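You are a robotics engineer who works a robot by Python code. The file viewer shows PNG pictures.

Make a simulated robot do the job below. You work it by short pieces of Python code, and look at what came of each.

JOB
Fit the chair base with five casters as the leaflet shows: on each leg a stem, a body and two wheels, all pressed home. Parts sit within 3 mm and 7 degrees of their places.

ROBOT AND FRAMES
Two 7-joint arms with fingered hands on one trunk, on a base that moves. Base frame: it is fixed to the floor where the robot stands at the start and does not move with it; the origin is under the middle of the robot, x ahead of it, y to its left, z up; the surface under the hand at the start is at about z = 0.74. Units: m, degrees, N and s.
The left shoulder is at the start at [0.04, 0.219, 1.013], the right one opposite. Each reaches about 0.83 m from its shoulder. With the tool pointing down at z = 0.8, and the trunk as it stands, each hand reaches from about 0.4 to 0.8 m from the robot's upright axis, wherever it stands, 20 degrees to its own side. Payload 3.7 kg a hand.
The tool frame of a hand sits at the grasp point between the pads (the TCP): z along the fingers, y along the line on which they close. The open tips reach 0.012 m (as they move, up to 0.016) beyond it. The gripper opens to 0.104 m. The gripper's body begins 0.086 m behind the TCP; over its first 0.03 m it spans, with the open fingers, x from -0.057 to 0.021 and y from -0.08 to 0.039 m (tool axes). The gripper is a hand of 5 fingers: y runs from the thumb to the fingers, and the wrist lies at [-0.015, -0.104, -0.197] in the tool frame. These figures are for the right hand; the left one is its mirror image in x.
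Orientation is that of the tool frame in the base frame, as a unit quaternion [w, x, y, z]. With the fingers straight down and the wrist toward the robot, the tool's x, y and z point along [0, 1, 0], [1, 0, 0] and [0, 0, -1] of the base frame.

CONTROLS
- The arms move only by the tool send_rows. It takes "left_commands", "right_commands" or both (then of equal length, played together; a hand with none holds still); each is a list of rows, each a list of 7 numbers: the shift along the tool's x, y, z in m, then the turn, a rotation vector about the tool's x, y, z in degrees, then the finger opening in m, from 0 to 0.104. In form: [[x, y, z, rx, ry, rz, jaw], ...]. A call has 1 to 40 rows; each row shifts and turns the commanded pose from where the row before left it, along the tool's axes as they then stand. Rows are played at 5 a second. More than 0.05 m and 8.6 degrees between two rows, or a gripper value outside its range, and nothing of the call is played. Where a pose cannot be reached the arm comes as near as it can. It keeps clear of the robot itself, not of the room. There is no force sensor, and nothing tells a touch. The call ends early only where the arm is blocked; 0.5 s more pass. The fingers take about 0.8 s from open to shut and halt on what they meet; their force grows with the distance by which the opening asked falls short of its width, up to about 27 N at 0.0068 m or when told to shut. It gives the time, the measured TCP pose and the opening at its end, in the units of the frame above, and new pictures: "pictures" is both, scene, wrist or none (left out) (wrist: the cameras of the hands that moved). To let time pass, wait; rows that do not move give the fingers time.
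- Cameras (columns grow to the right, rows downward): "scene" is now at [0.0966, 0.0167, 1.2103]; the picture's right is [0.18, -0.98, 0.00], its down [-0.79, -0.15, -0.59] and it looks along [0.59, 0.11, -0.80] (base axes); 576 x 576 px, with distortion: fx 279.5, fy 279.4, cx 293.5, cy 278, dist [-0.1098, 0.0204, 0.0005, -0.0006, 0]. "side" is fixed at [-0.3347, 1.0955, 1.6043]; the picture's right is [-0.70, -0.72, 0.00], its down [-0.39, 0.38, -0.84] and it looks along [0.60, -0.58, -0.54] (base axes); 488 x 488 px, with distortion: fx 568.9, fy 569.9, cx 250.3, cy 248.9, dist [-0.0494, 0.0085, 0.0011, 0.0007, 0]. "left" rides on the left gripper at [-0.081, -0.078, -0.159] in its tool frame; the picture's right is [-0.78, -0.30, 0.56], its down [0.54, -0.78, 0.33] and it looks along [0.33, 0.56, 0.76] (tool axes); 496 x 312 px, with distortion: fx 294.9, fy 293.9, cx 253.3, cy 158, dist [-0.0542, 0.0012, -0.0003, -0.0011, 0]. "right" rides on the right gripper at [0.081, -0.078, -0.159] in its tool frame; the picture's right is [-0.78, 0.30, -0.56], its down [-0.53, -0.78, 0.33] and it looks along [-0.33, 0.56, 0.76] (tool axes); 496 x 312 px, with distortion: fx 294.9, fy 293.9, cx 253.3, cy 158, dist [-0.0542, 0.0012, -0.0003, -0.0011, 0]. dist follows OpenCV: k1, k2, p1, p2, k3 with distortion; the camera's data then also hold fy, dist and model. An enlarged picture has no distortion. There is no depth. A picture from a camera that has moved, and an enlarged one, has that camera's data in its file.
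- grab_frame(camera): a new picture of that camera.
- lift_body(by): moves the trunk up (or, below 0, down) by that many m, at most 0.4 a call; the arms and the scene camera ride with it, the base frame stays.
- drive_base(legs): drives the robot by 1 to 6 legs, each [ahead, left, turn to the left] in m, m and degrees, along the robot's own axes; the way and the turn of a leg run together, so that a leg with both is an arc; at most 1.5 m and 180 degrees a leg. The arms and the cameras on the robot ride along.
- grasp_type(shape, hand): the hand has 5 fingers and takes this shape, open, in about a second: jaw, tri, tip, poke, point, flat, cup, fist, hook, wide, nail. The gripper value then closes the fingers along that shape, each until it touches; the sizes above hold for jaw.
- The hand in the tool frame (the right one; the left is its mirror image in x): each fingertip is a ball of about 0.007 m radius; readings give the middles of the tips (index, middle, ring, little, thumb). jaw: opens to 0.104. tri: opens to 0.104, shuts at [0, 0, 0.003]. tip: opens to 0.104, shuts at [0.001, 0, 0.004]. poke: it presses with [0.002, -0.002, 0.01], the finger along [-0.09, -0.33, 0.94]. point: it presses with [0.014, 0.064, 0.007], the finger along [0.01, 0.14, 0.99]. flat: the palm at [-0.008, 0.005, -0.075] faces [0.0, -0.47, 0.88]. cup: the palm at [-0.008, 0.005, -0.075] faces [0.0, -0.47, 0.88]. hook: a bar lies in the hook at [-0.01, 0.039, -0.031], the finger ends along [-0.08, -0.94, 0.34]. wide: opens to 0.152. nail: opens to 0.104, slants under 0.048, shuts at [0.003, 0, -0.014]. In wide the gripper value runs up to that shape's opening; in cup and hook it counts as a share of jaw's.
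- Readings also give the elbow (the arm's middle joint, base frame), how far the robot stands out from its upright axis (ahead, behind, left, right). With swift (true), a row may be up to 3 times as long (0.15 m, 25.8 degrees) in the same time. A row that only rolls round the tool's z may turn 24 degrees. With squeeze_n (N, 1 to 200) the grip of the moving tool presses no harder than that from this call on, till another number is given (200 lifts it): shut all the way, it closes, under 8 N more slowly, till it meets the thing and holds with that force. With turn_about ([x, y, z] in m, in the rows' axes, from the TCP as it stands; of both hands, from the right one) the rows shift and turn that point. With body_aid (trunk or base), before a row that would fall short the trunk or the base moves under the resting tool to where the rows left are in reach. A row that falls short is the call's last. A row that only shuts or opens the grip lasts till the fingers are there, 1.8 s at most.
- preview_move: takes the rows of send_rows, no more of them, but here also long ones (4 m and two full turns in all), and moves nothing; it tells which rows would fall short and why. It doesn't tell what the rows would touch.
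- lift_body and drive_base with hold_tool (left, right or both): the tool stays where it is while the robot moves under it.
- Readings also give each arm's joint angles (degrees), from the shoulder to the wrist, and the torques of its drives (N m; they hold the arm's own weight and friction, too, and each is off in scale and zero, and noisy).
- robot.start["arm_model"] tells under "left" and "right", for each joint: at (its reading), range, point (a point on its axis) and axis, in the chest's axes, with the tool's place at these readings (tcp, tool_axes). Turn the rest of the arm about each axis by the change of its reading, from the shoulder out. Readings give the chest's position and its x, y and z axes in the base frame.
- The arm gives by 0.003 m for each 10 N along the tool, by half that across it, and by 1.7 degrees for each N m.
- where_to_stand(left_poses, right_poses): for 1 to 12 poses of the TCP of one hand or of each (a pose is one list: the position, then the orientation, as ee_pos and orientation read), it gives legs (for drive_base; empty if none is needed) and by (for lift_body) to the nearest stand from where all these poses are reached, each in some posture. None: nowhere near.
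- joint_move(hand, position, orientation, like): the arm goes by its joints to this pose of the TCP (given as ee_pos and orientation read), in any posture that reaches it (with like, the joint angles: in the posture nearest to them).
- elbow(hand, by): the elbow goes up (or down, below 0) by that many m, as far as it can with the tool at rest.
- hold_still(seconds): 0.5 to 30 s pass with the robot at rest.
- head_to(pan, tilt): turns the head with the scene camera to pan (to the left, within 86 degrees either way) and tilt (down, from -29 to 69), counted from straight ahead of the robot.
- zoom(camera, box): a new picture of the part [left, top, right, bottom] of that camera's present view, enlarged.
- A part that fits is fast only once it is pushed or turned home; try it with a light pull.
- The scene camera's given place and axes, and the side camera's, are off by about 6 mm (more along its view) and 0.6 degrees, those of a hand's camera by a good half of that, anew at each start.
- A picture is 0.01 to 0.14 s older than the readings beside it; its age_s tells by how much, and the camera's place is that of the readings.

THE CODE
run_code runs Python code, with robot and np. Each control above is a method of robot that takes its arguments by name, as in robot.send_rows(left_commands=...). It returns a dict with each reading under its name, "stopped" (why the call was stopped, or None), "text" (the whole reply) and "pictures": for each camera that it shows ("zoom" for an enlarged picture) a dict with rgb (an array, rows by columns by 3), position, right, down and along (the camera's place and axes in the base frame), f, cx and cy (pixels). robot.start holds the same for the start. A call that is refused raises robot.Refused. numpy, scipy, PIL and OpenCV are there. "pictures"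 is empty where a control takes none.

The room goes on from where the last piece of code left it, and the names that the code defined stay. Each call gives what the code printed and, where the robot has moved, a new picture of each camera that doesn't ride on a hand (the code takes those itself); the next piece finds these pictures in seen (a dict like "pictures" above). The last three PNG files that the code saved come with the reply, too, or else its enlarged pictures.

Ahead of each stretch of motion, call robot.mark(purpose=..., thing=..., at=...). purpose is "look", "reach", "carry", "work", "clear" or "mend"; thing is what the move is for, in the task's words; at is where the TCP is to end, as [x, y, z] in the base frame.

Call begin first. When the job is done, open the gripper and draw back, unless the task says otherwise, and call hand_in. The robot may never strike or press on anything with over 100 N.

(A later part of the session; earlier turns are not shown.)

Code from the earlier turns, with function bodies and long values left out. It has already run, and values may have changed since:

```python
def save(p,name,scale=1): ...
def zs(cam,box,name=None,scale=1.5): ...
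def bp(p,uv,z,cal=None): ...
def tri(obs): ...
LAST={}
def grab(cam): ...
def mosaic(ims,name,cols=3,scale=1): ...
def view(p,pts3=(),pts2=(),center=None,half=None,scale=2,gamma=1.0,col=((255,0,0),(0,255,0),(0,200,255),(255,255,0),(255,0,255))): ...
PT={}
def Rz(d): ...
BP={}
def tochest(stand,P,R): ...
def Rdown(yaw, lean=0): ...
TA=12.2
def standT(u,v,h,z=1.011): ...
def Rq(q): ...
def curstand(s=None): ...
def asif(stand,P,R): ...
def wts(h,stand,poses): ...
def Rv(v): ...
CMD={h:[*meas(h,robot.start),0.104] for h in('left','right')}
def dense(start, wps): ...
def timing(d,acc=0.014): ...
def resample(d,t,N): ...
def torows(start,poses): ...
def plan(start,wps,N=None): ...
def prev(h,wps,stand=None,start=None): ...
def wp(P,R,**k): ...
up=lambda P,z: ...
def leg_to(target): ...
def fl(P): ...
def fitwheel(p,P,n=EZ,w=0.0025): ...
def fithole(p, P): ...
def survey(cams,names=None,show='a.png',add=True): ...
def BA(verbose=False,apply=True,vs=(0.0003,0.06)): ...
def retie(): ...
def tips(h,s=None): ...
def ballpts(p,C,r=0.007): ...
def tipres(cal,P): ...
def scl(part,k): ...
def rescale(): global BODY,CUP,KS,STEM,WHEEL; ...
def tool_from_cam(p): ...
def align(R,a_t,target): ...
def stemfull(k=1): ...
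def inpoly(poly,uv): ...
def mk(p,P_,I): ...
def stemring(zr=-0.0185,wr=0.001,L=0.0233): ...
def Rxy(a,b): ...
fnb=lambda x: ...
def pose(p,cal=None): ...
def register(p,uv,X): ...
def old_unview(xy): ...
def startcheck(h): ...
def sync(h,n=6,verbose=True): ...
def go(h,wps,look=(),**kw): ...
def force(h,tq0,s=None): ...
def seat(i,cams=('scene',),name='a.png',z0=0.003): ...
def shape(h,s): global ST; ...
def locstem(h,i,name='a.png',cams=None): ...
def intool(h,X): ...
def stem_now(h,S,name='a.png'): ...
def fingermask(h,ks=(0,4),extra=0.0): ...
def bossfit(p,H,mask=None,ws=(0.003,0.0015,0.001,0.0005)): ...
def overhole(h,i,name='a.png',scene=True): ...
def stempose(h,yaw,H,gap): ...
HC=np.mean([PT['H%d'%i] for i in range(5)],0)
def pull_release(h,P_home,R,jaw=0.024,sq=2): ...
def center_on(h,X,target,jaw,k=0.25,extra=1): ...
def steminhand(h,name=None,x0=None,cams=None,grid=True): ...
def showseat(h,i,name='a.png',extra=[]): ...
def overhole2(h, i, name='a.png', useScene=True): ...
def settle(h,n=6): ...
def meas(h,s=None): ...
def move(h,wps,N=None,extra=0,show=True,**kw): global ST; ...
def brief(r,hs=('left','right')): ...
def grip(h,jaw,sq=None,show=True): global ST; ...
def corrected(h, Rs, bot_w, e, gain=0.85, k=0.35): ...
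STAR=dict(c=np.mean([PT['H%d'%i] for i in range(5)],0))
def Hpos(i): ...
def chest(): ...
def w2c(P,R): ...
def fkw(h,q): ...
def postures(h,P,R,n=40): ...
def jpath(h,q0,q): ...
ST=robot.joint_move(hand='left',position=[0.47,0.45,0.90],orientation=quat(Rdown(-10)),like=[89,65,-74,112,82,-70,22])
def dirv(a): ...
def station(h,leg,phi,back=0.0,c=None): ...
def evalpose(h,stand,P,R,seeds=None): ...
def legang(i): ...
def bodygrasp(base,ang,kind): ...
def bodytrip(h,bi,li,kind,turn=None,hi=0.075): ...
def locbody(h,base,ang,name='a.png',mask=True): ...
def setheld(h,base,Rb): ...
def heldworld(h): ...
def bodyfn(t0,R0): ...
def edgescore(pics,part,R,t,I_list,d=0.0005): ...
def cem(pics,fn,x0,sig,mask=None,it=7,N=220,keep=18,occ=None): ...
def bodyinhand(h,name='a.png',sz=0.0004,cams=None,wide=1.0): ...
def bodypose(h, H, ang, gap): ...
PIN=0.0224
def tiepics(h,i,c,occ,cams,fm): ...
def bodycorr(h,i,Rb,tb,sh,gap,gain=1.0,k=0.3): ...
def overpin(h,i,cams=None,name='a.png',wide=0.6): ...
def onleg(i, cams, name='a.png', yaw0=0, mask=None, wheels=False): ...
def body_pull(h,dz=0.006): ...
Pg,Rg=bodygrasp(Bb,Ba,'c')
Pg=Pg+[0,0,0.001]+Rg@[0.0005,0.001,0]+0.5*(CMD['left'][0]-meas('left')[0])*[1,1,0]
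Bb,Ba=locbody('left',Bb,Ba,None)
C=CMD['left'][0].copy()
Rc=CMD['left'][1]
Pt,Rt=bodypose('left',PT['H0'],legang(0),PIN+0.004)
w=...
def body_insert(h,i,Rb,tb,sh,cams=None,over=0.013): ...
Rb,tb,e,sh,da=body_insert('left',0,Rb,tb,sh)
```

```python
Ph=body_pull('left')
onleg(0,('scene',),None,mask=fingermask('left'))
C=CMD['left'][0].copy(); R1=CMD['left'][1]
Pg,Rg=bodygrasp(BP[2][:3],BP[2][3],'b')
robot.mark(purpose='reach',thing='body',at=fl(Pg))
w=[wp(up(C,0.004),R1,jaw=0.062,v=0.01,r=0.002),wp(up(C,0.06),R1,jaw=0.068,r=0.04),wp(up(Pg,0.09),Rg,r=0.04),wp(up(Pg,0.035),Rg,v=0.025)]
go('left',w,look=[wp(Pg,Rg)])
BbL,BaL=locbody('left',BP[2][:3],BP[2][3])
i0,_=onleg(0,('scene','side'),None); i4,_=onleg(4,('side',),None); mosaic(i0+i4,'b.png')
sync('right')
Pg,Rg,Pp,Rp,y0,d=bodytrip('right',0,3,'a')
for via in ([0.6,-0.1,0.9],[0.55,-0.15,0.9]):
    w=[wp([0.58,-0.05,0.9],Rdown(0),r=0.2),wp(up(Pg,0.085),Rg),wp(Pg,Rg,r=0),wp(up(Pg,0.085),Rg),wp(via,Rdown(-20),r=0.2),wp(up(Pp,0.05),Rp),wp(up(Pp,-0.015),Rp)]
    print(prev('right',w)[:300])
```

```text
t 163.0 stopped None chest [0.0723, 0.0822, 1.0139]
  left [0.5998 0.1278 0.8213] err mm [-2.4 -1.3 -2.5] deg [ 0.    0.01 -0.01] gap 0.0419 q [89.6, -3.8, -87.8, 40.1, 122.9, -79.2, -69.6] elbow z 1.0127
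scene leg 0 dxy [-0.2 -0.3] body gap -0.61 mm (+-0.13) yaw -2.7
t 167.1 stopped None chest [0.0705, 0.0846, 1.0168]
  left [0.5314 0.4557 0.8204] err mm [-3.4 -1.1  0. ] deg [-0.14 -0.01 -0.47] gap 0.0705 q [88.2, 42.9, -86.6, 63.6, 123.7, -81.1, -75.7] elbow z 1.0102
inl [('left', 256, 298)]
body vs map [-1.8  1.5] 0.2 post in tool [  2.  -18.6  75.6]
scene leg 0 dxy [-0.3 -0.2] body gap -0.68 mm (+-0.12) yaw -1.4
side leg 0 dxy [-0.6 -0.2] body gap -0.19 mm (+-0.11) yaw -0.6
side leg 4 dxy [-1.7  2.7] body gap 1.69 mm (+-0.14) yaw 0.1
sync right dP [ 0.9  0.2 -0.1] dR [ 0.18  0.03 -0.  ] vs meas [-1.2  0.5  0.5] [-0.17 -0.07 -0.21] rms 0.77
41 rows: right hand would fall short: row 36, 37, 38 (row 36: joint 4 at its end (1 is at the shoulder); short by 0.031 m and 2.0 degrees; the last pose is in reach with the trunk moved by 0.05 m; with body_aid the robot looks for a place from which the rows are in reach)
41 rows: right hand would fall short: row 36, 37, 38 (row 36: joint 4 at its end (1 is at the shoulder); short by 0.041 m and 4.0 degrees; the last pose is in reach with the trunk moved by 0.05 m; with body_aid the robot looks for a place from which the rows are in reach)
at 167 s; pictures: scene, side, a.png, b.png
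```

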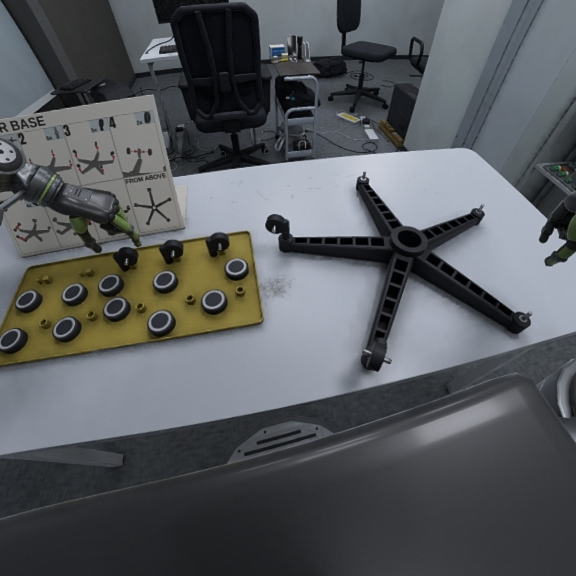

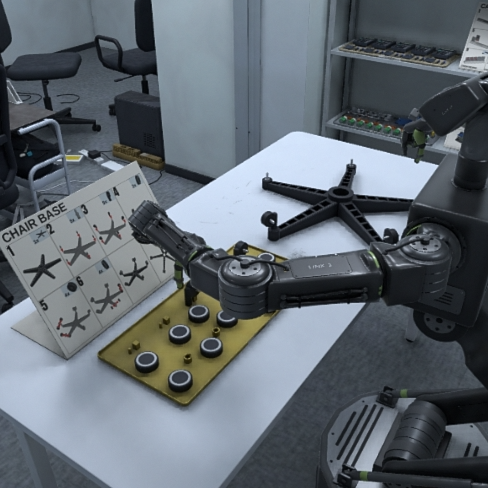

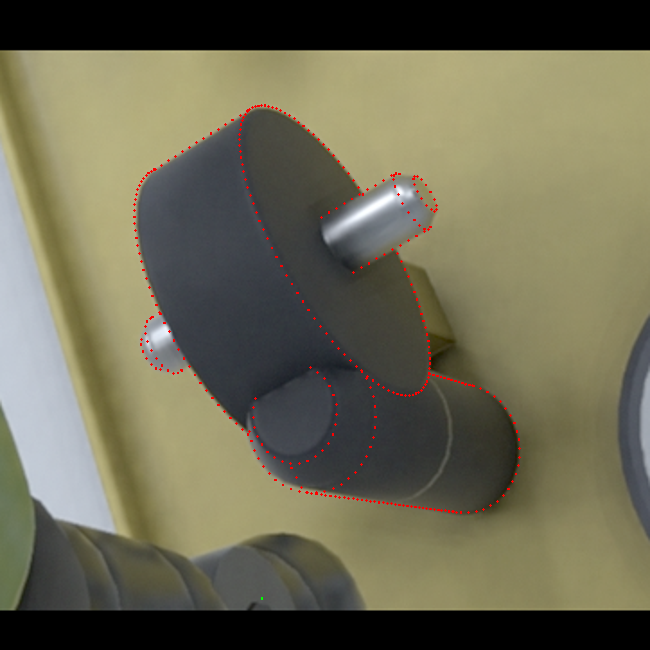

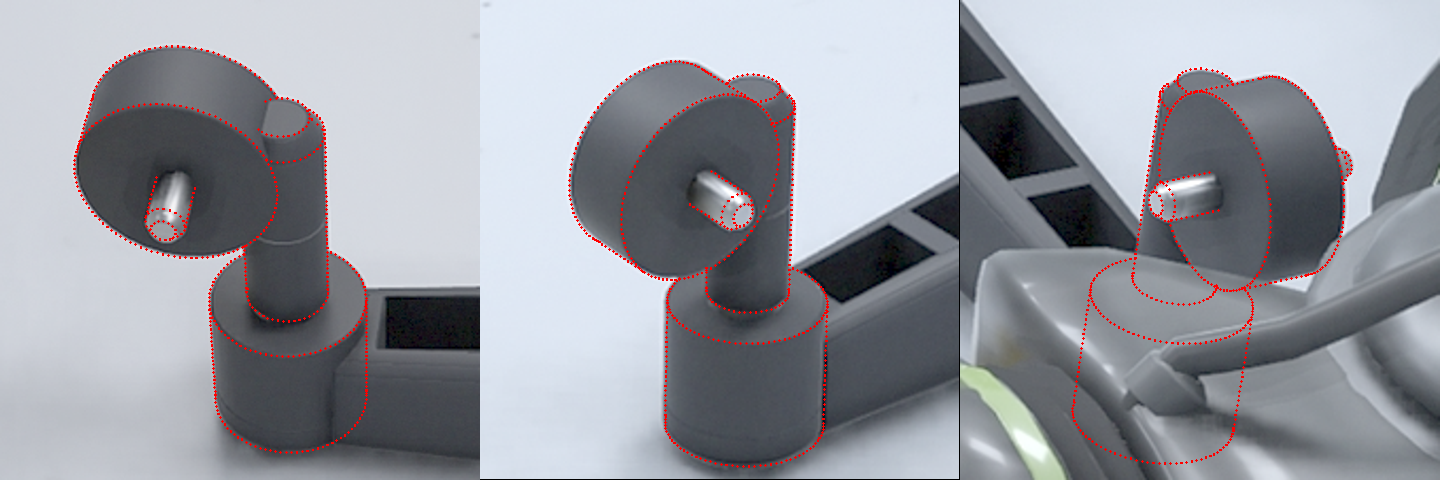

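```python
i1=zs('scene',[470,90,576,260]); i2=zs('side',[310,20,488,200])
mosaic([i1,i2],'a.png',scale=1.3)
for p,c in ((i1,'scene'),(i2,'side')): p['cam']=c
for sd_ in [(0.09,-0.2,-25),(0.08,-0.22,-20),(0.09,-0.17,-30),(0.08,-0.25,-15)]:
    s=standT(*sd_,1.014); out=[]
    for nm,(P,R) in [('L1',bodygrasp(up(Hpos(1),0.03),legang(1),'b')),('L2',bodygrasp(up(Hpos(2),0.03),legang(2),'b')),('B0',bodygrasp(BP[0][:3],BP[0][3],'b')),('B0up',bodygrasp(up(BP[0],0.08),BP[0][3],'b')),('B1',bodygrasp(BP[1][:3],BP[1][3],'b'))]:
        b=evalpose('left',s,P,R,[[88,43,-86,63,123,-81,-75],[90,0,-86,80,100,-70,0]]); out.append('%s %d'%(nm,b[0]))
    Pg,Rg,Pp,Rp,y0,d=bodytrip('left',0,1,'b'); P2,R2=bodygrasp(up(Hpos(2),0.003),legang(2),'b')
    a,b=asif(s,*bodygrasp(up(Hpos(2),0.1),legang(2),'b'))
    print(sd_,out,prev('left',[wp(up(P2,0.06),R2),wp(up(P2,-0.015),R2,r=0),wp(up(P2,0.07),R2),wp(up(Pg,0.09),Rg),wp(Pg,Rg,r=0),wp(up(Pg,0.09),Rg),wp(up(Pp,0.06),Rp),wp(up(Pp,-0.015),Rp)],s)[:200])
```

```text
(0.09, -0.2, -25) ['L1 44', 'L2 28', 'B0 34', 'B0up 24', 'B1 24'] 49 rows: every row is in reach
(0.08, -0.22, -20) ['L1 46', 'L2 23', 'B0 32', 'B0up 21', 'B1 19'] 50 rows: every row is in reach
(0.09, -0.17, -30) ['L1 42', 'L2 30', 'B0 35', 'B0up 27', 'B1 27'] 48 rows: every row is in reach
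(0.08, -0.25, -15) ['L1 43', 'L2 22', 'B0 26', 'B0up 17', 'B1 11'] 50 rows: every row is in reach
at 167 s; pictures: scene, side, a.png
```

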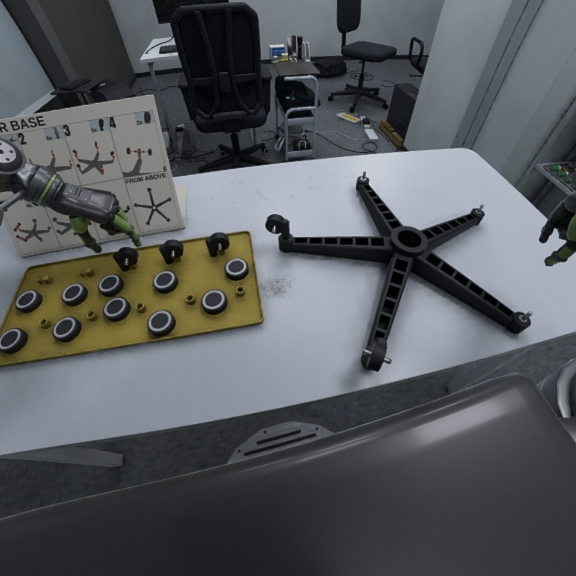

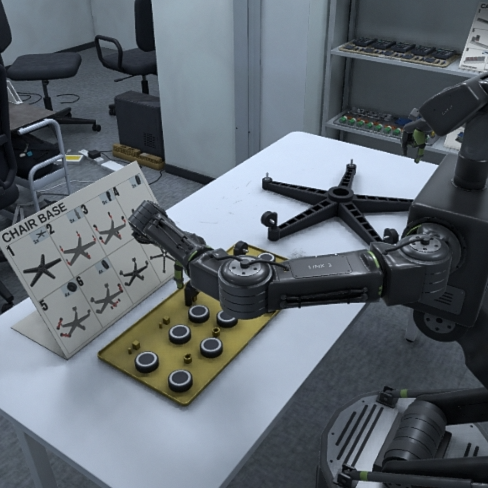

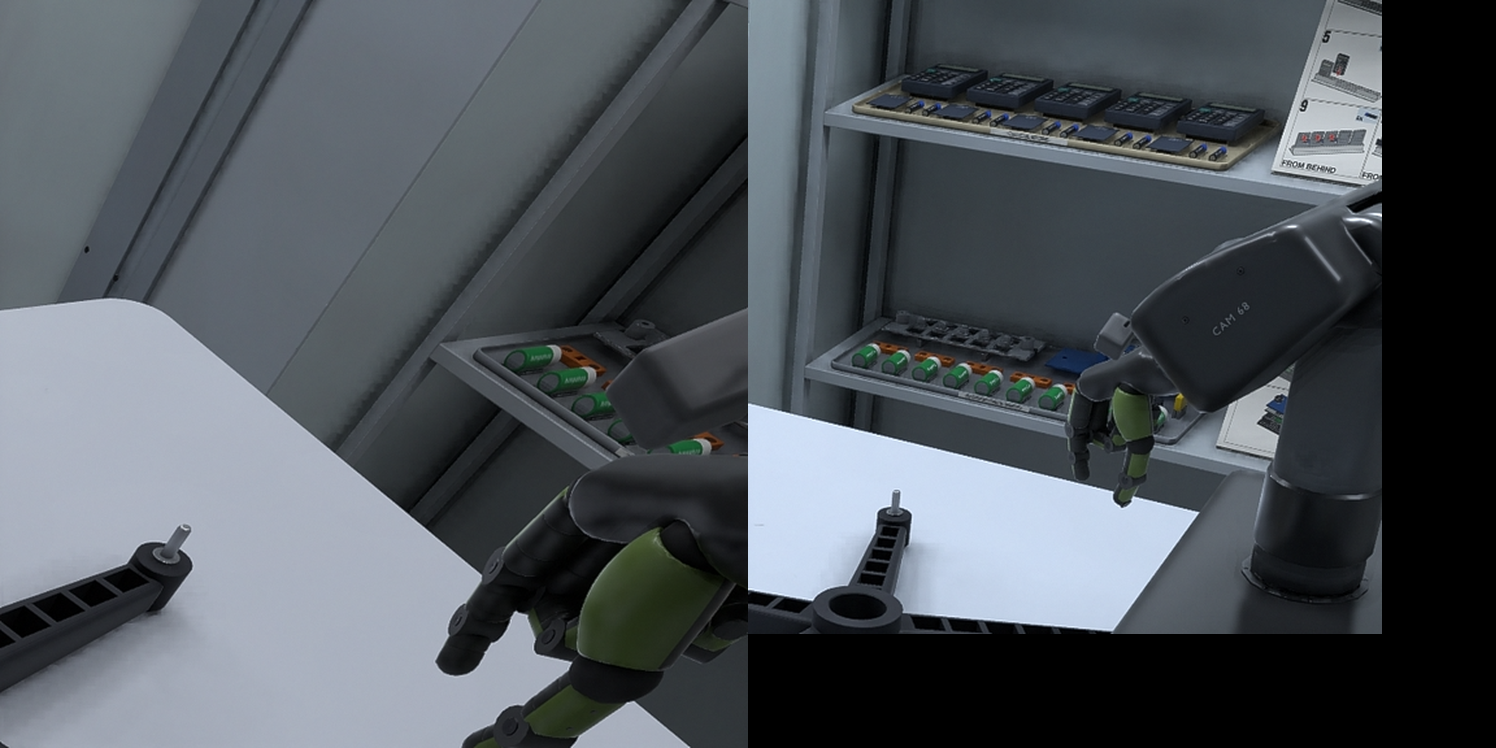

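```python
X,e_=tri([(i1,np.array([437,350])/1.3),(i2,np.array([808-748,365])/1.3)]); print('shelf corner',X,Rz(-TA)@X,e_)
Y=bp(i2,np.array([1240-748,460])/1.3,X[2])[0]; print(Y,Rz(-TA)@Y)
print('table right edge',[np.round(Rz(-TA)@q,3) for q in bp(i1,np.array([[200,335],[400,510]])/1.3,0.744)])
st=curstand()
for sd_ in [(0.09,-0.17,-25),(0.09,-0.14,-28)]:
    s=standT(*sd_,1.014)
    for nm,P in (('hand',meas('right')[0]),('elbow',np.array(ST['right_elbow']))):
        Pc,_=tochest(st,P,np.eye(3)); W=Rz(s[2])@Pc+[s[0],s[1],s[3]]; print(sd_,nm,np.round(W,2),np.round(Rz(-TA)@W,2))
print(ST['stands out'])
```

```text
shelf corner [ 1.4365 -1.1589  0.5114] [ 1.1591 -1.4363  0.5114] [0.005 0.005]
[ 0.8063 -1.3192  0.5114] [ 0.5093 -1.4598  0.5114]
table right edge [array([ 0.891, -0.758,  0.744]), array([ 0.649, -0.749,  0.744])]
(0.09, -0.17, -25) hand [ 0.27 -0.71  0.89] [ 0.11 -0.76  0.89]
(0.09, -0.17, -25) elbow [-0.1  -0.61  1.04] [-0.22 -0.57  1.04]
(0.09, -0.14, -28) hand [ 0.23 -0.69  0.89] [ 0.08 -0.73  0.89]
(0.09, -0.14, -28) elbow [-0.13 -0.57  1.04] [-0.24 -0.53  1.04]
[0.614, 0.418, 0.483, 0.584]
at 167 s; pictures: none, as the robot has not moved
```

```python
Sd0=dict(robot.start['pictures']['side'],cam='side'); Sd1=grab('side')
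def boxpts(stand,z):
    x,y,h,_=stand; a=np.linspace(0,2*np.pi,60); return np.c_[x+0.185*np.cos(a),y+0.185*np.sin(a),np.full(60,z)]
p=zs('side',[330,170,488,420]); p['cam']='side'
st=curstand()
ax=np.array([[st[0],st[1],z] for z in np.arange(0.5,1.1,0.05)])
fr=np.array([Rz(st[2])@[0.12,y,0]+[st[0],st[1],z] for y in (0.12,) for z in np.arange(0.5,1.1,0.05)])
view(p,[boxpts(st,0.745),ax,fr],scale=2,gamma=0.6).save('a.png')
save(grab('right'),'b.png',2)
```

```text
at 167 s; pictures: a.png, b.png
```

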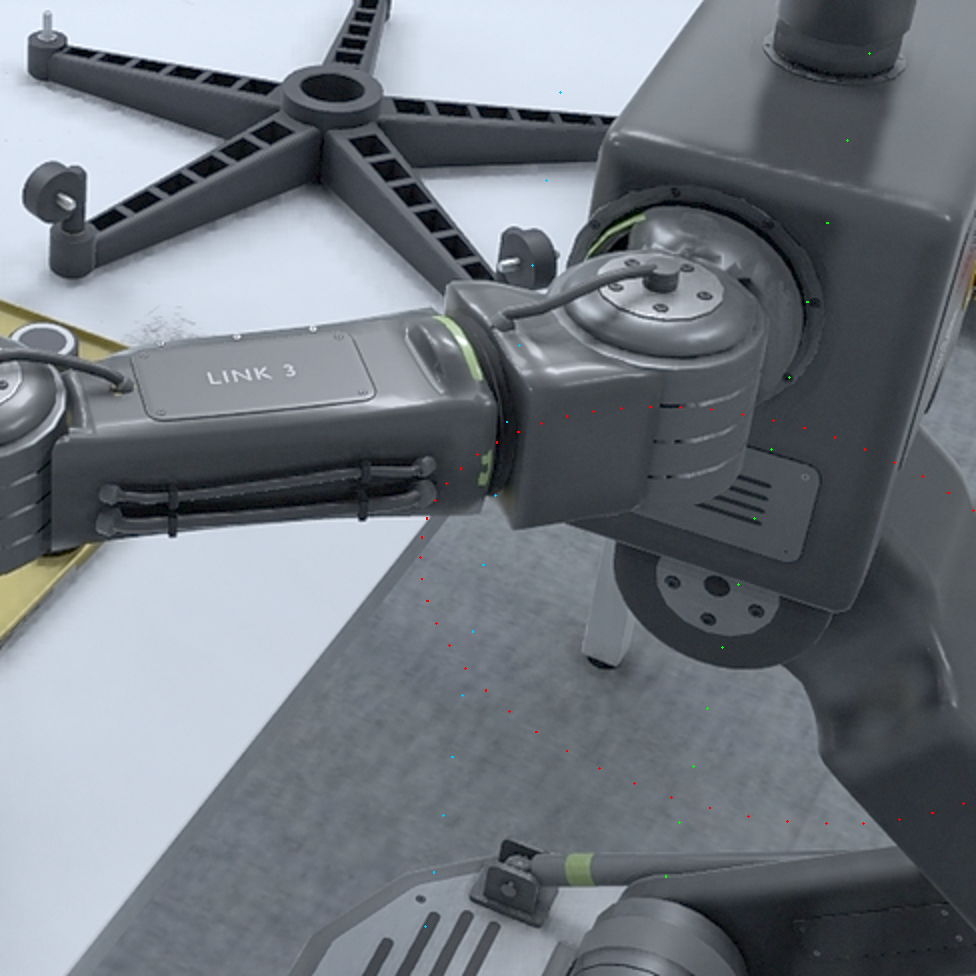

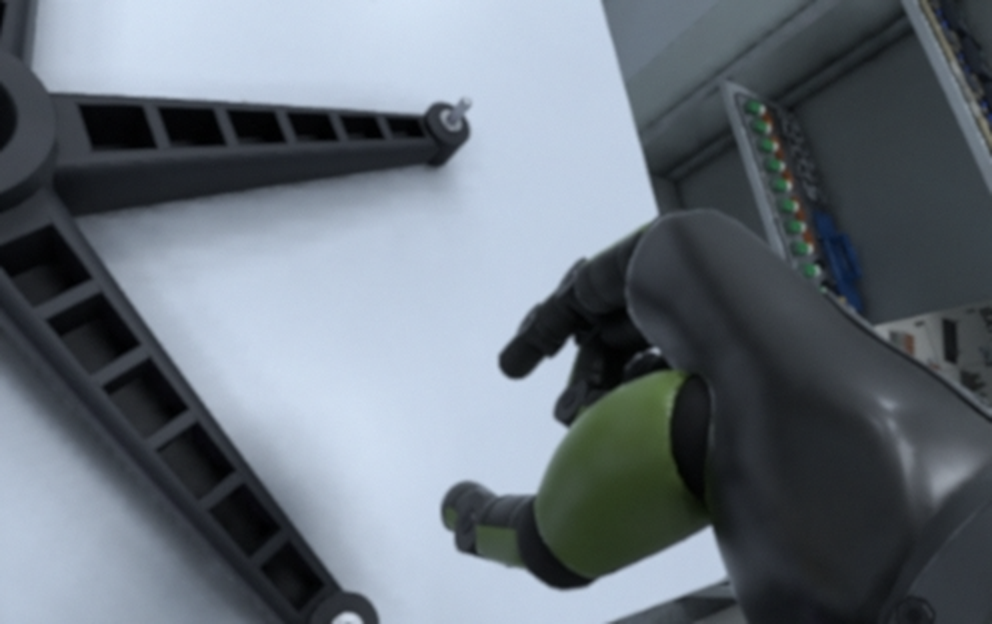

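```python
def body_pick(h,Bb,Ba,kind,dz=0.0,tol=0.0015,sq=12):
    Pg,Rg=bodygrasp(Bb,Ba,kind); Pg=up(Pg,dz)+0.7*(CMD[h][0]-meas(h)[0])*[1,1,0]
    if kind!='a': Pg=Pg+Rg@[0,0.001,0]
    robot.mark(purpose='reach',thing='body',at=fl(Pg))
    go(h,[wp(Pg,Rg,jaw=0.064 if kind!='a' else 0.03,v=0.02)])
    Bb,Ba=locbody(h,Bb,Ba,None); print(ST[h+'_fingertips'])
    if kind=='a' or abs(intool(h,Bb)[0])<tol:
        grip(h,0,sq); setheld(h,Bb,Rz(Ba)); bodyinhand(h,wide=0.8); return True,Bb,Ba
    print('off centre'); return False,Bb,Ba
ok,BbL,BaL=body_pick('left',BbL,BaL,'b',dz=0.0)
```

```text
t 168.3 stopped None chest [0.0705, 0.0846, 1.0168]
  left [0.5334 0.4583 0.7875] err mm [-2.3  0.2  2.2] deg [-0.07 -0.03 -0.08] gap 0.0633 q [84.4, 42.6, -86.2, 62.6, 122.5, -78.5, -77.8] elbow z 0.9951
inl [('left', 277, 316)]
body vs map [ 1.6 -0.7] -0.0 post in tool [  1.1 -15.3  42.8]
[[-0.0005, 0.038, 0.0034], [0.0092, -0.0037, -0.0494], [0.0251, -0.0072, -0.0577], [0.0364, -0.0082, -0.0623], [-0.0008, -0.0379, 0.003]]
t 169.6 stopped None chest [0.0706, 0.0846, 1.0168]
  left [0.5334 0.4581 0.7877] err mm [-2.3 -0.   2.4] deg [-0.09 -0.02 -0.07] gap 0.0435 q [84.4, 42.7, -86.2, 62.6, 122.5, -78.5, -77.8] elbow z 0.9951
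[[-0.0003, 0.0294, 0.0038], [0.0088, -0.003, -0.0489], [0.0257, -0.0069, -0.0577], [0.0355, -0.0073, -0.0644], [-0.0001, -0.0299, 0.0026]]
inl [('left', 233, 265)]
change mm [-0.2  1.9  0.2] deg [-1.1  0.  -1.3] | post in tool [  1.4 -16.8  43. ] axis [0.001 0.019 1.   ] ang -79.1
at 170 s; pictures: scene, side, a.png
```

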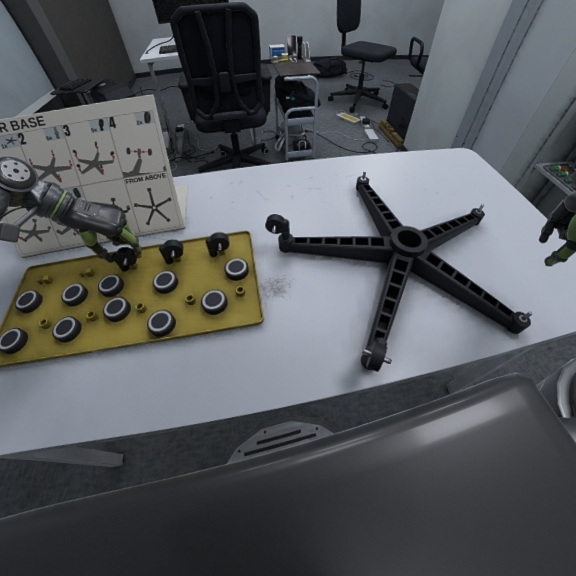

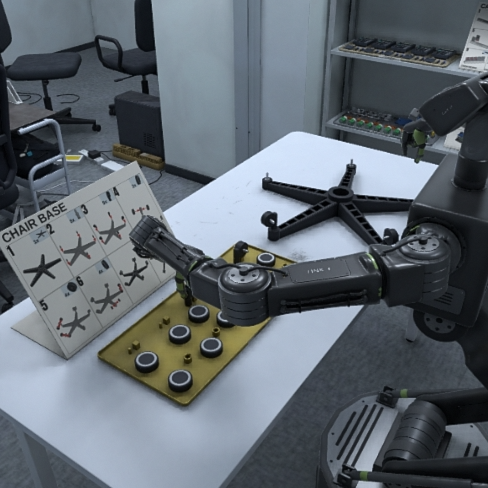

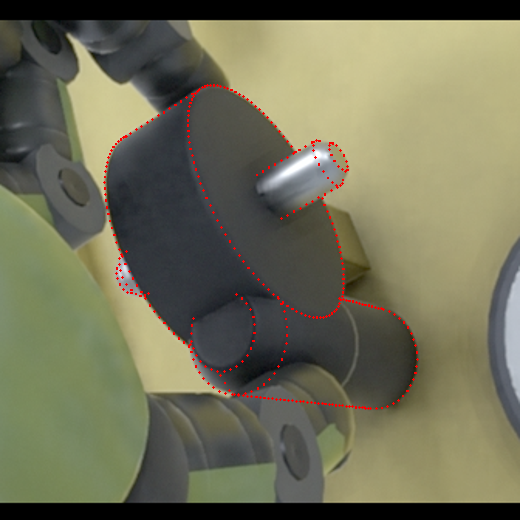

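```python
C=CMD['left'][0].copy(); Rc=CMD['left'][1]
robot.mark(purpose='carry',thing='body',at=fl(up(PT['H2'],0.07)))
go('left',[wp(up(C,0.018),Rc,v=0.012,r=0.004),wp(up(C,0.12),Rc)])
def drive(s):
    global ST
    old=curstand(); leg=leg_to(s); print('leg',np.round(leg,3))
    ST=robot.drive_base(legs=[leg]); LAST.clear(); new=curstand(); print(ST['stopped'],new,'target',np.round(s,3))
    for h in CMD:
        Pc,Rc=tochest(old,CMD[h][0],CMD[h][1]); CMD[h][0]=Rz(new[2])@Pc+[new[0],new[1],old[3]]; CMD[h][1]=Rz(new[2])@Rc
        settle(h); sync(h)
drive(standT(0.078,-0.16,-26))
brief(ST)
bodyinhand('left',wide=0.8)
```

```text
t 172.7 stopped None chest [0.0711, 0.0855, 1.0135]
  left [0.5344 0.4589 0.9065] err mm [-1.3  0.8  1.1] deg [-0.08 -0.05  0.11] gap 0.0425 q [97.3, 41.3, -85.8, 60.0, 125.8, -89.2, -71.2] elbow z 1.0477
leg [  0.036  -0.232 -29.   ]
None (0.1115, -0.1447, -13.4, 1.014) target [  0.11   -0.14  -13.8     1.011]
sync left dP [0.9 0.1 0.3] dR [-0.17 -0.   -0.48] vs meas [ 1.4  0.2 -1.7] [-0.06 -0.05  0.06] rms 0.84
sync right dP [-3.3  3.8 -0.5] dR [ 0.03  0.01 -0.3 ] vs meas [0.6 2.1 0.6] [-0.02 -0.08 -0.02] rms 0.90
t 175.2 stopped None chest [0.1109, -0.1429, 1.014]
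  left [ 0.6958 -0.043   0.9054] err mm [-0.4 -0.3 -0.2] deg [ 0.06  0.02 -0.1 ] gap 0.0424 q [97.4, 41.2, -85.8, 60.1, 125.8, -89.2, -71.1] elbow z 1.0497
  right [ 0.2476 -0.7108  0.8951] err mm [-0.6 -2.1 -0.6] deg [0.02 0.08 0.02] gap 0.0393 q [82.2, 122.9, -68.2, 129.7, -102.7, 72.4, -133.8] elbow z 1.0415
inl [('left', 211, 271)]
change mm [ 0.1 -1.1  0.7] deg [0.8 0.1 0.1] | post in tool [  2.6 -16.5  44. ] axis [0.011 0.002 1.   ] ang -108.1
at 175 s; pictures: scene, side, a.png
```

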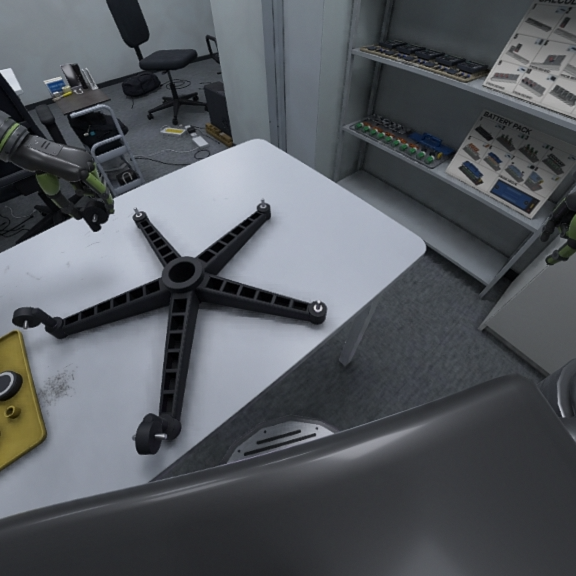

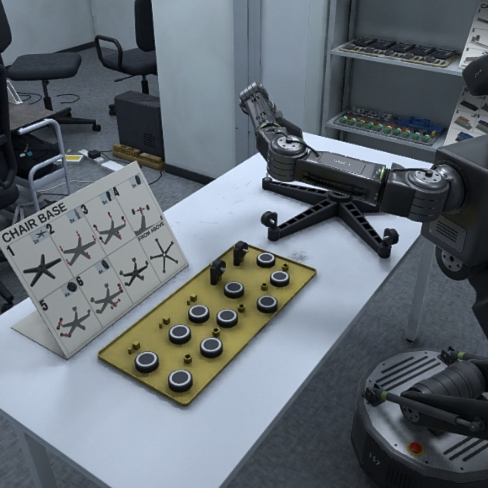

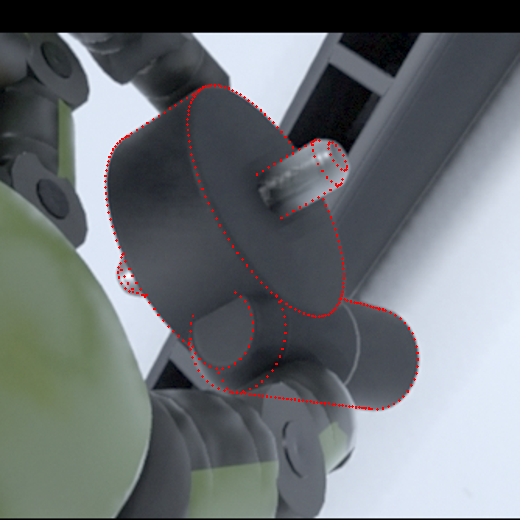

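```python
def starfit(obs):
    # obs: {leg: xy}
    ks=list(obs); Z=np.array([obs[k][0]+1j*obs[k][1] for k in ks]); w=STAR['R']*np.exp(-1j*np.radians(72*np.array(ks)))
    a=((w-w.mean()).conj()@(Z-Z.mean())); a/=abs(a); c=(Z-a*w).mean(); print('star fit res mm',np.round(np.abs(Z-c-a*w)*1000,2),'moved',np.round((np.array([c.real,c.imag])-STAR['c'][:2])*1000,1),'turned %.2f'%((np.degrees(np.angle(a))-STAR['a']+180)%360-180))
    STAR['c'][:2]=c.real,c.imag; STAR['a']+=(np.degrees(np.angle(a))-STAR['a']+180)%360-180
    for i in range(5): PT['H%d'%i]=Hpos(i)
    HC[:]=STAR['c']
obs={i:seat(i,('scene',),None)[0][:2] for i in (1,2,3)}
starfit(obs)
onleg(4,('scene','side'),'b.png')
Pt,Rt=bodypose('left',PT['H2'],legang(2),PIN+0.003)
w=[wp(up(Pt,0.04)+[0,0.03,0],Rt,r=0.03),wp(Pt,Rt,v=0.015)]
go('left',w,look=[wp(up(Pt,-0.045),Rt)]); print(ST['left_fingertips'])
Rb,tb,e,sh,da=overpin('left',2,wide=0.8)
```

```text
scene leg 1 dxy [ 0.45 -0.19] collar top above boss 2.75 mm
scene leg 2 dxy [-0.43  0.48] collar top above boss 3.06 mm
scene leg 3 dxy [-0.06  0.97] collar top above boss 1.90 mm
star fit res mm [0.15 0.27 0.18] moved [0.7 0.1] turned 0.06
scene leg 4 dxy [0.8 0.3] body gap 0.13 mm (+-0.22) yaw 0.7
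side leg 4 dxy [-0.3  0.2] body gap 0.23 mm (+-0.13) yaw -0.2
t 178.2 stopped None chest [0.1102, -0.1439, 1.0124]
  left [ 0.7071 -0.3886  0.8466] err mm [-0.3  0.2 -0. ] deg [ 0.08 -0.01 -0.09] gap 0.0421 q [96.0, -4.2, -97.2, 40.8, 99.7, -52.8, -0.9] elbow z 1.042
[[-0.0006, 0.0279, 0.0046], [0.0093, -0.002, -0.0583], [0.0246, -0.0033, -0.0664], [0.037, -0.0066, -0.0705], [0.0013, -0.0302, 0.0028]]
inl [('left', 221, 272)]
change mm [-0.1  0.6  0.3] deg [-0.8 -0.8 -0.7] | post in tool [  3.1 -16.4  43.9] axis [-0.014  0.012  1.   ] ang -60.7
inl [('left', 136, 153)]
left tie [ 0.7 -0.4  0. ]
inl [('scene', 171, 179)]
scene tie [ 0.5 -0.   0. ]
inl [('left', 218, 265), ('scene', 210, 247)]
socket - collar mm [ 0.1  0.1 27.4] axis [-0.029  0.014  0.999] yaw off -0.5
at 178 s; pictures: scene, side, b.png, a.png
```

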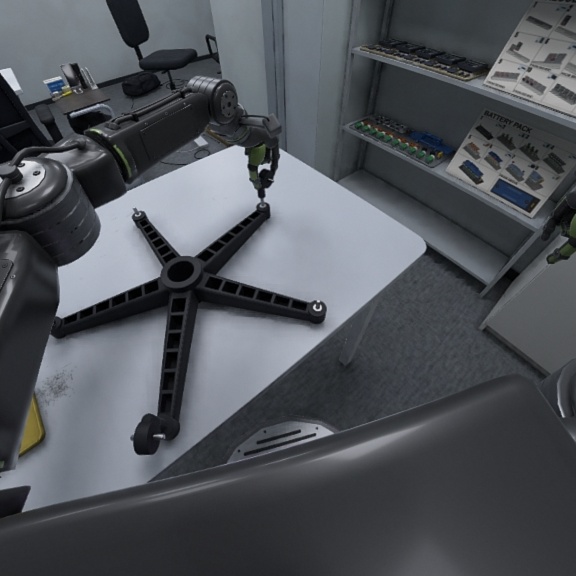

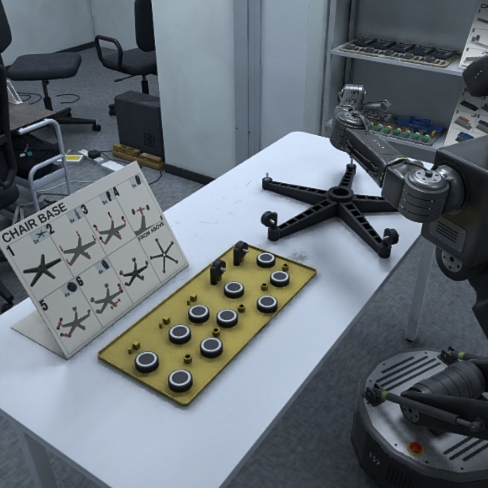

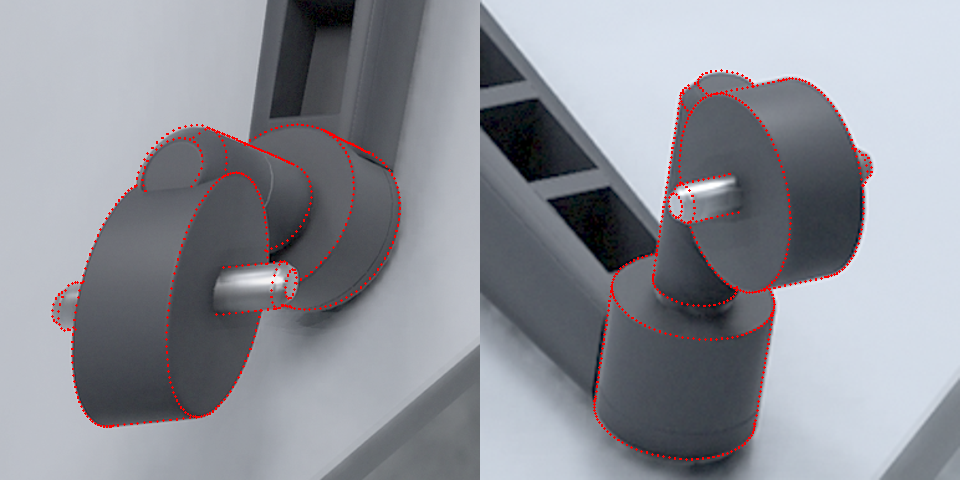

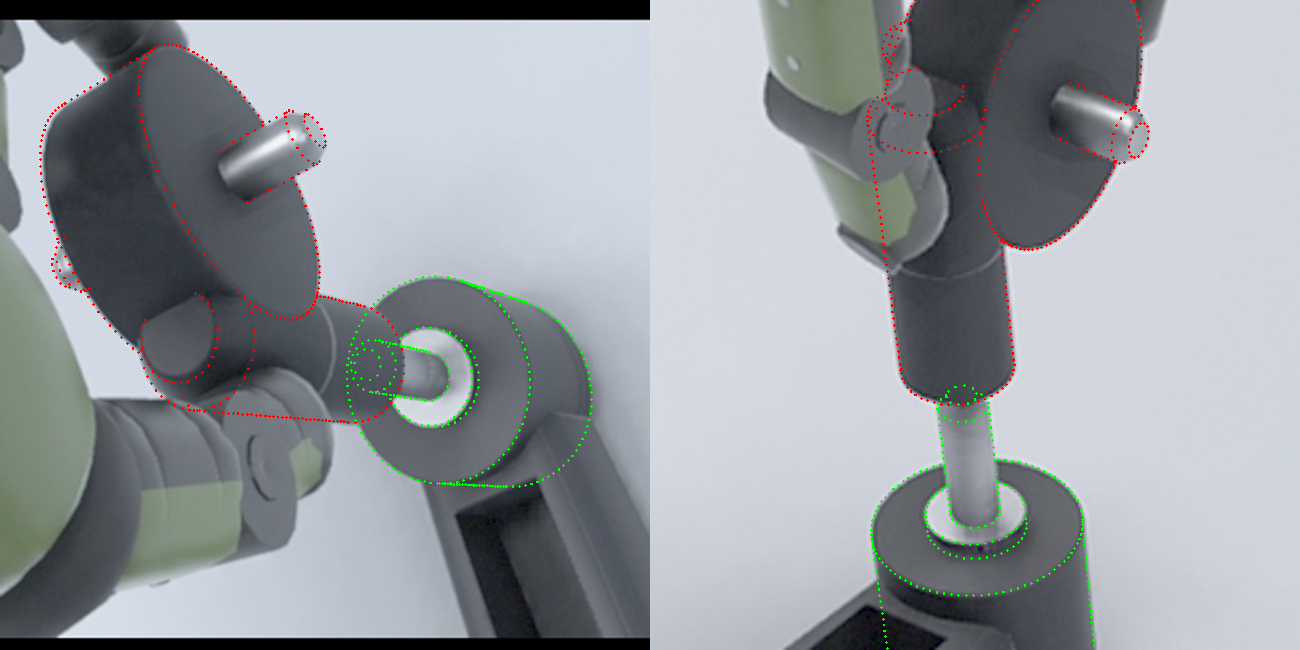

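```python
Rb,tb,e,sh,da=body_insert('left',2,Rb,tb,sh,over=0.017)
```

```text
t 180.6 stopped None chest [0.1103, -0.1442, 1.0125]
  left [ 0.7085 -0.3901  0.8315] err mm [ 0.  -0.7  0.3] deg [-0.08 -0.37  0.01] gap 0.0421 q [94.5, -5.4, -96.9, 38.4, 99.7, -53.4, -1.6] elbow z 1.0362
inl [('left', 235, 271)]
change mm [ 0.5 -0.3 -0.7] deg [-0.4 -1.2 -0. ] | post in tool [  3.2 -15.8  42.9] axis [-0.026  0.01   1.   ] ang -59.8
inl [('left', 92, 118)]
left tie [-0.3  1.1  0. ]
inl [('scene', 141, 145)]
scene tie [0.4 0.  0. ]
inl [('left', 170, 248), ('scene', 201, 237)]
socket - collar mm [ 0.3 -0.1 13.1] axis [-0.035  0.012  0.999] yaw off -0.1
t 182.6 stopped None chest [0.1066, -0.1434, 1.0127]
  left [ 0.7074 -0.3902  0.8168] err mm [-1.8 -0.5 15.6] deg [-0.3  -0.53  0.1 ] gap 0.0406 q [92.4, -6.1, -96.5, 36.8, 98.6, -52.1, -2.5] elbow z 1.0217
F [  0.6021  -0.5082 -22.7078] [[-0.0012, 0.0283, 0.0039], [0.0093, -0.002, -0.0583], [0.0246, -0.0033, -0.0664], [0.037, -0.0066, -0.0705], [0.0012, -0.0284, 0.002]]
inl [('left', 212, 257)]
change mm [ 1.6 -1.1  0. ] deg [ 2.   2.1 -1. ] | post in tool [  3.4 -16.   41. ] axis [-0.002 -0.018  1.   ] ang -60.9
inl [('left', 64, 83)]
left tie [0.4 0.2 0. ]
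inl [('scene', 90, 93)]
scene tie [0.6 0.  0. ]
inl [('left', 164, 227), ('scene', 191, 228)]
socket - collar mm [-1.  -0.6  1. ] axis [-0.    -0.016  1.   ] yaw off -0.7
at 183 s; pictures: scene, side, b.png, a.png
```

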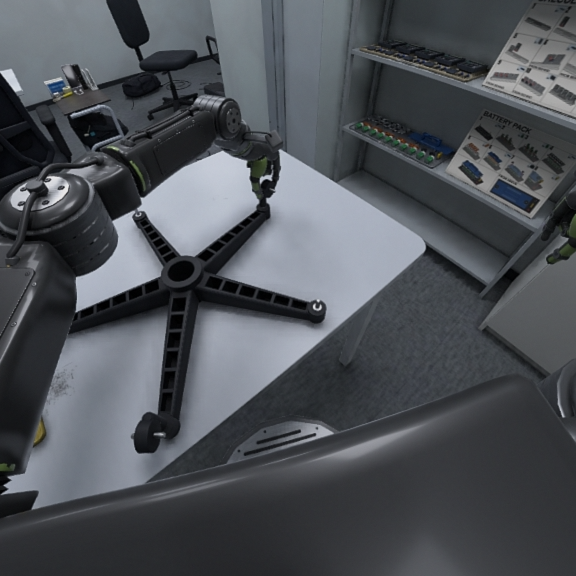

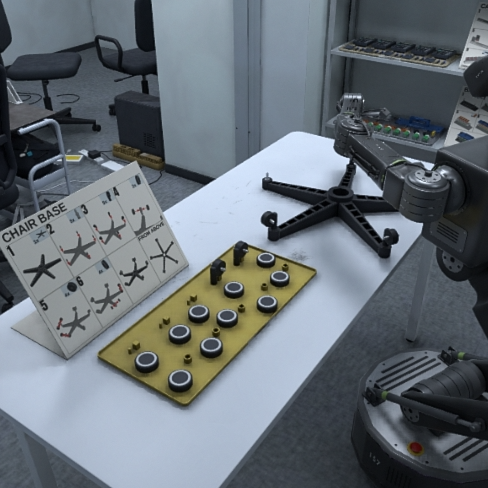

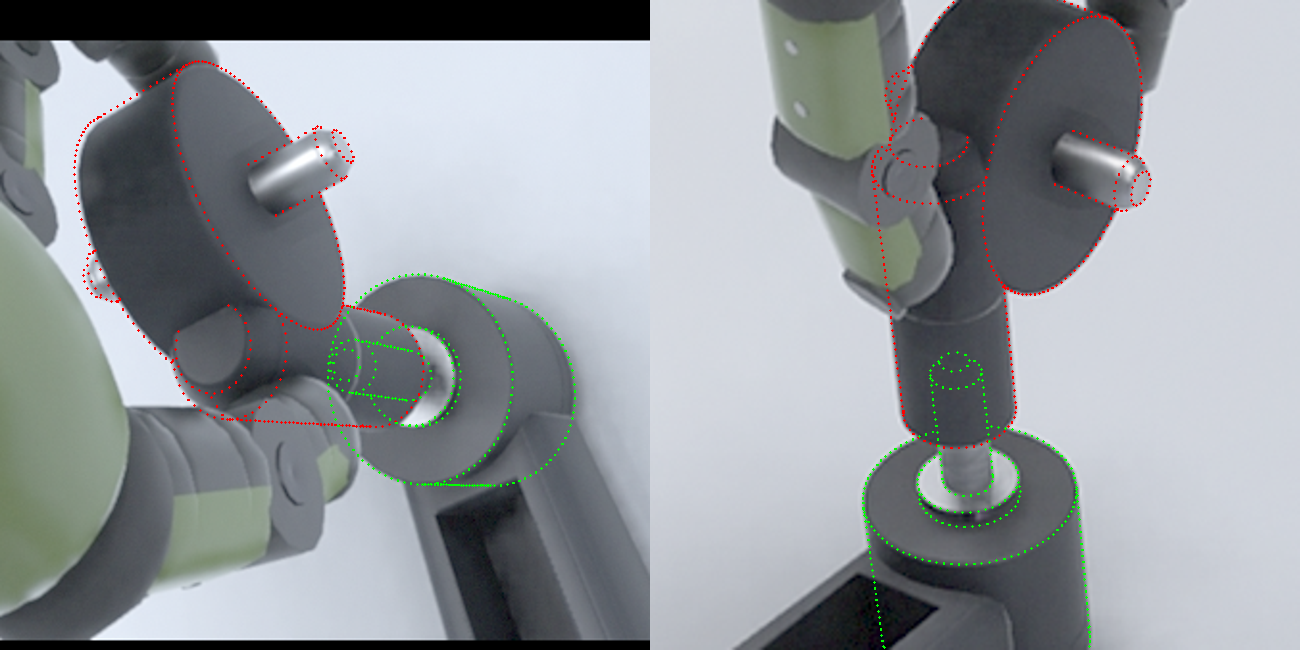

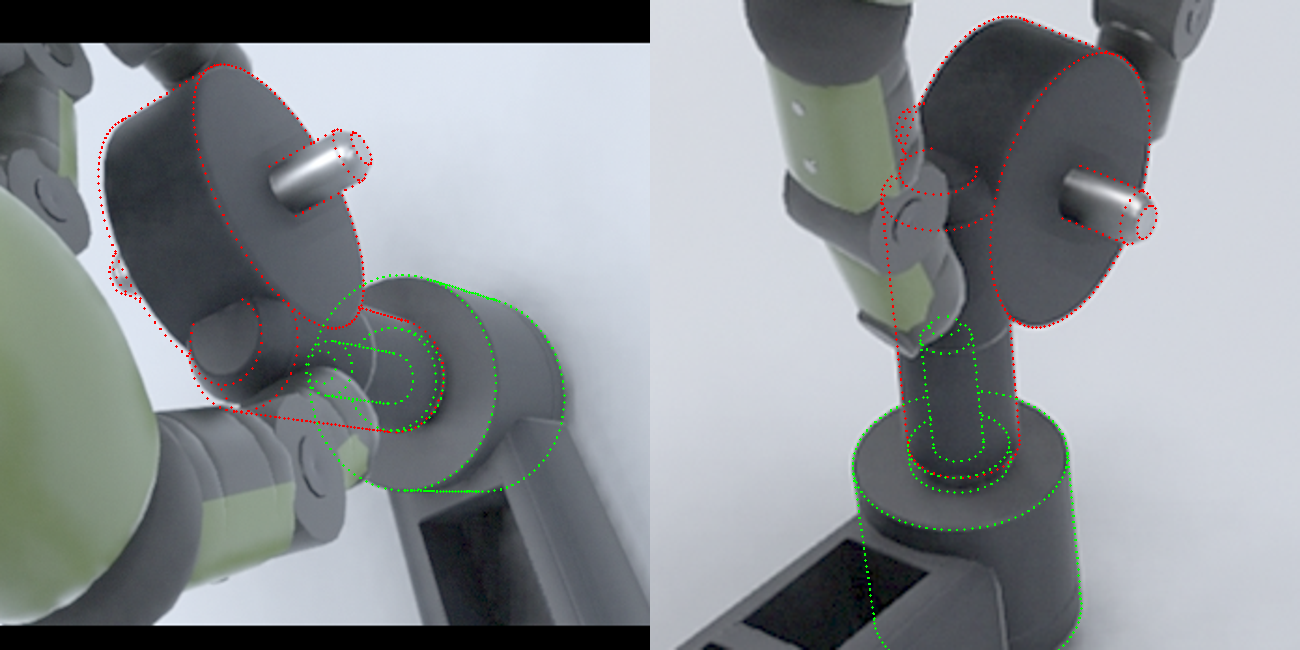

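```python
Ph=body_pull('left',0.008)
_,o=onleg(2,('scene','left'),None,mask=fingermask('left'))
assert o[0][2]<0.0012
C=CMD['left'][0].copy(); R1=CMD['left'][1]
Pg,Rg=bodygrasp(BP[0][:3],BP[0][3],'b')
robot.mark(purpose='reach',thing='body',at=fl(Pg))
w=[wp(up(C,0.004),R1,jaw=0.062,v=0.01,r=0.002),wp(up(C,0.065),R1,jaw=0.068,r=0.04),wp(up(Pg,0.105),Rg,r=0.04),wp(up(Pg,0.035),Rg,v=0.025)]
go('left',w,look=[wp(Pg,Rg)])
BbL,BaL=locbody('left',BP[0][:3],BP[0][3],'b.png')
onleg(2,('scene','side'),'c.png')
ok,BbL,BaL=body_pick('left',BbL,BaL,'b',dz=0.0)
```

```text
t 183.9 stopped None chest [0.1099, -0.145, 1.0119]
  left [ 0.7099 -0.3903  0.8226] err mm [ 0.6 -0.6 -2.1] deg [0.14 0.1  0.02] gap 0.0432 q [92.9, -6.3, -95.5, 36.3, 98.6, -53.8, -2.8] elbow z 1.0246
scene leg 2 dxy [-0.5  0. ] body gap 0.51 mm (+-0.09) yaw -0.3
left leg 2 dxy [ 1.4 -0.3] body gap -0.16 mm (+-0.14) yaw -0.3
t 190.1 stopped None chest [0.109, -0.1409, 1.0133]
  left [0.5759 0.2602 0.8218] err mm [-1.2 -1.2  1.4] deg [-0.1  -0.17  0.2 ] gap 0.0713 q [90.4, 93.0, -89.5, 84.3, 125.6, -80.3, -75.7] elbow z 1.0138
inl [('left', 273, 305)]
body vs map [-1.7  0.4] 0.1 post in tool [ -0.3 -18.1  77. ]
scene leg 2 dxy [-0.5  0.1] body gap 0.60 mm (+-0.08) yaw -0.3
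side leg 2 dxy [-1.3  0.1] body gap 0.87 mm (+-0.08) yaw -0.6
t 191.4 stopped None chest [0.109, -0.1409, 1.0133]
  left [0.5751 0.2624 0.788 ] err mm [-1.3  0.7  2.6] deg [-0.12 -0.23  0.04] gap 0.0644 q [86.8, 93.1, -92.5, 84.3, 127.3, -75.1, -79.8] elbow z 1.0118
inl [('left', 255, 315)]
body vs map [1.8 0.8] -0.1 post in tool [  2.  -16.1  43.2]
[[0.0003, 0.0371, 0.0038], [0.0088, -0.0045, -0.0463], [0.0248, -0.0073, -0.0547], [0.0359, -0.0083, -0.0623], [0.0001, -0.0394, 0.0024]]
off centre
at 191 s; pictures: scene, side, b.png, c.png
```

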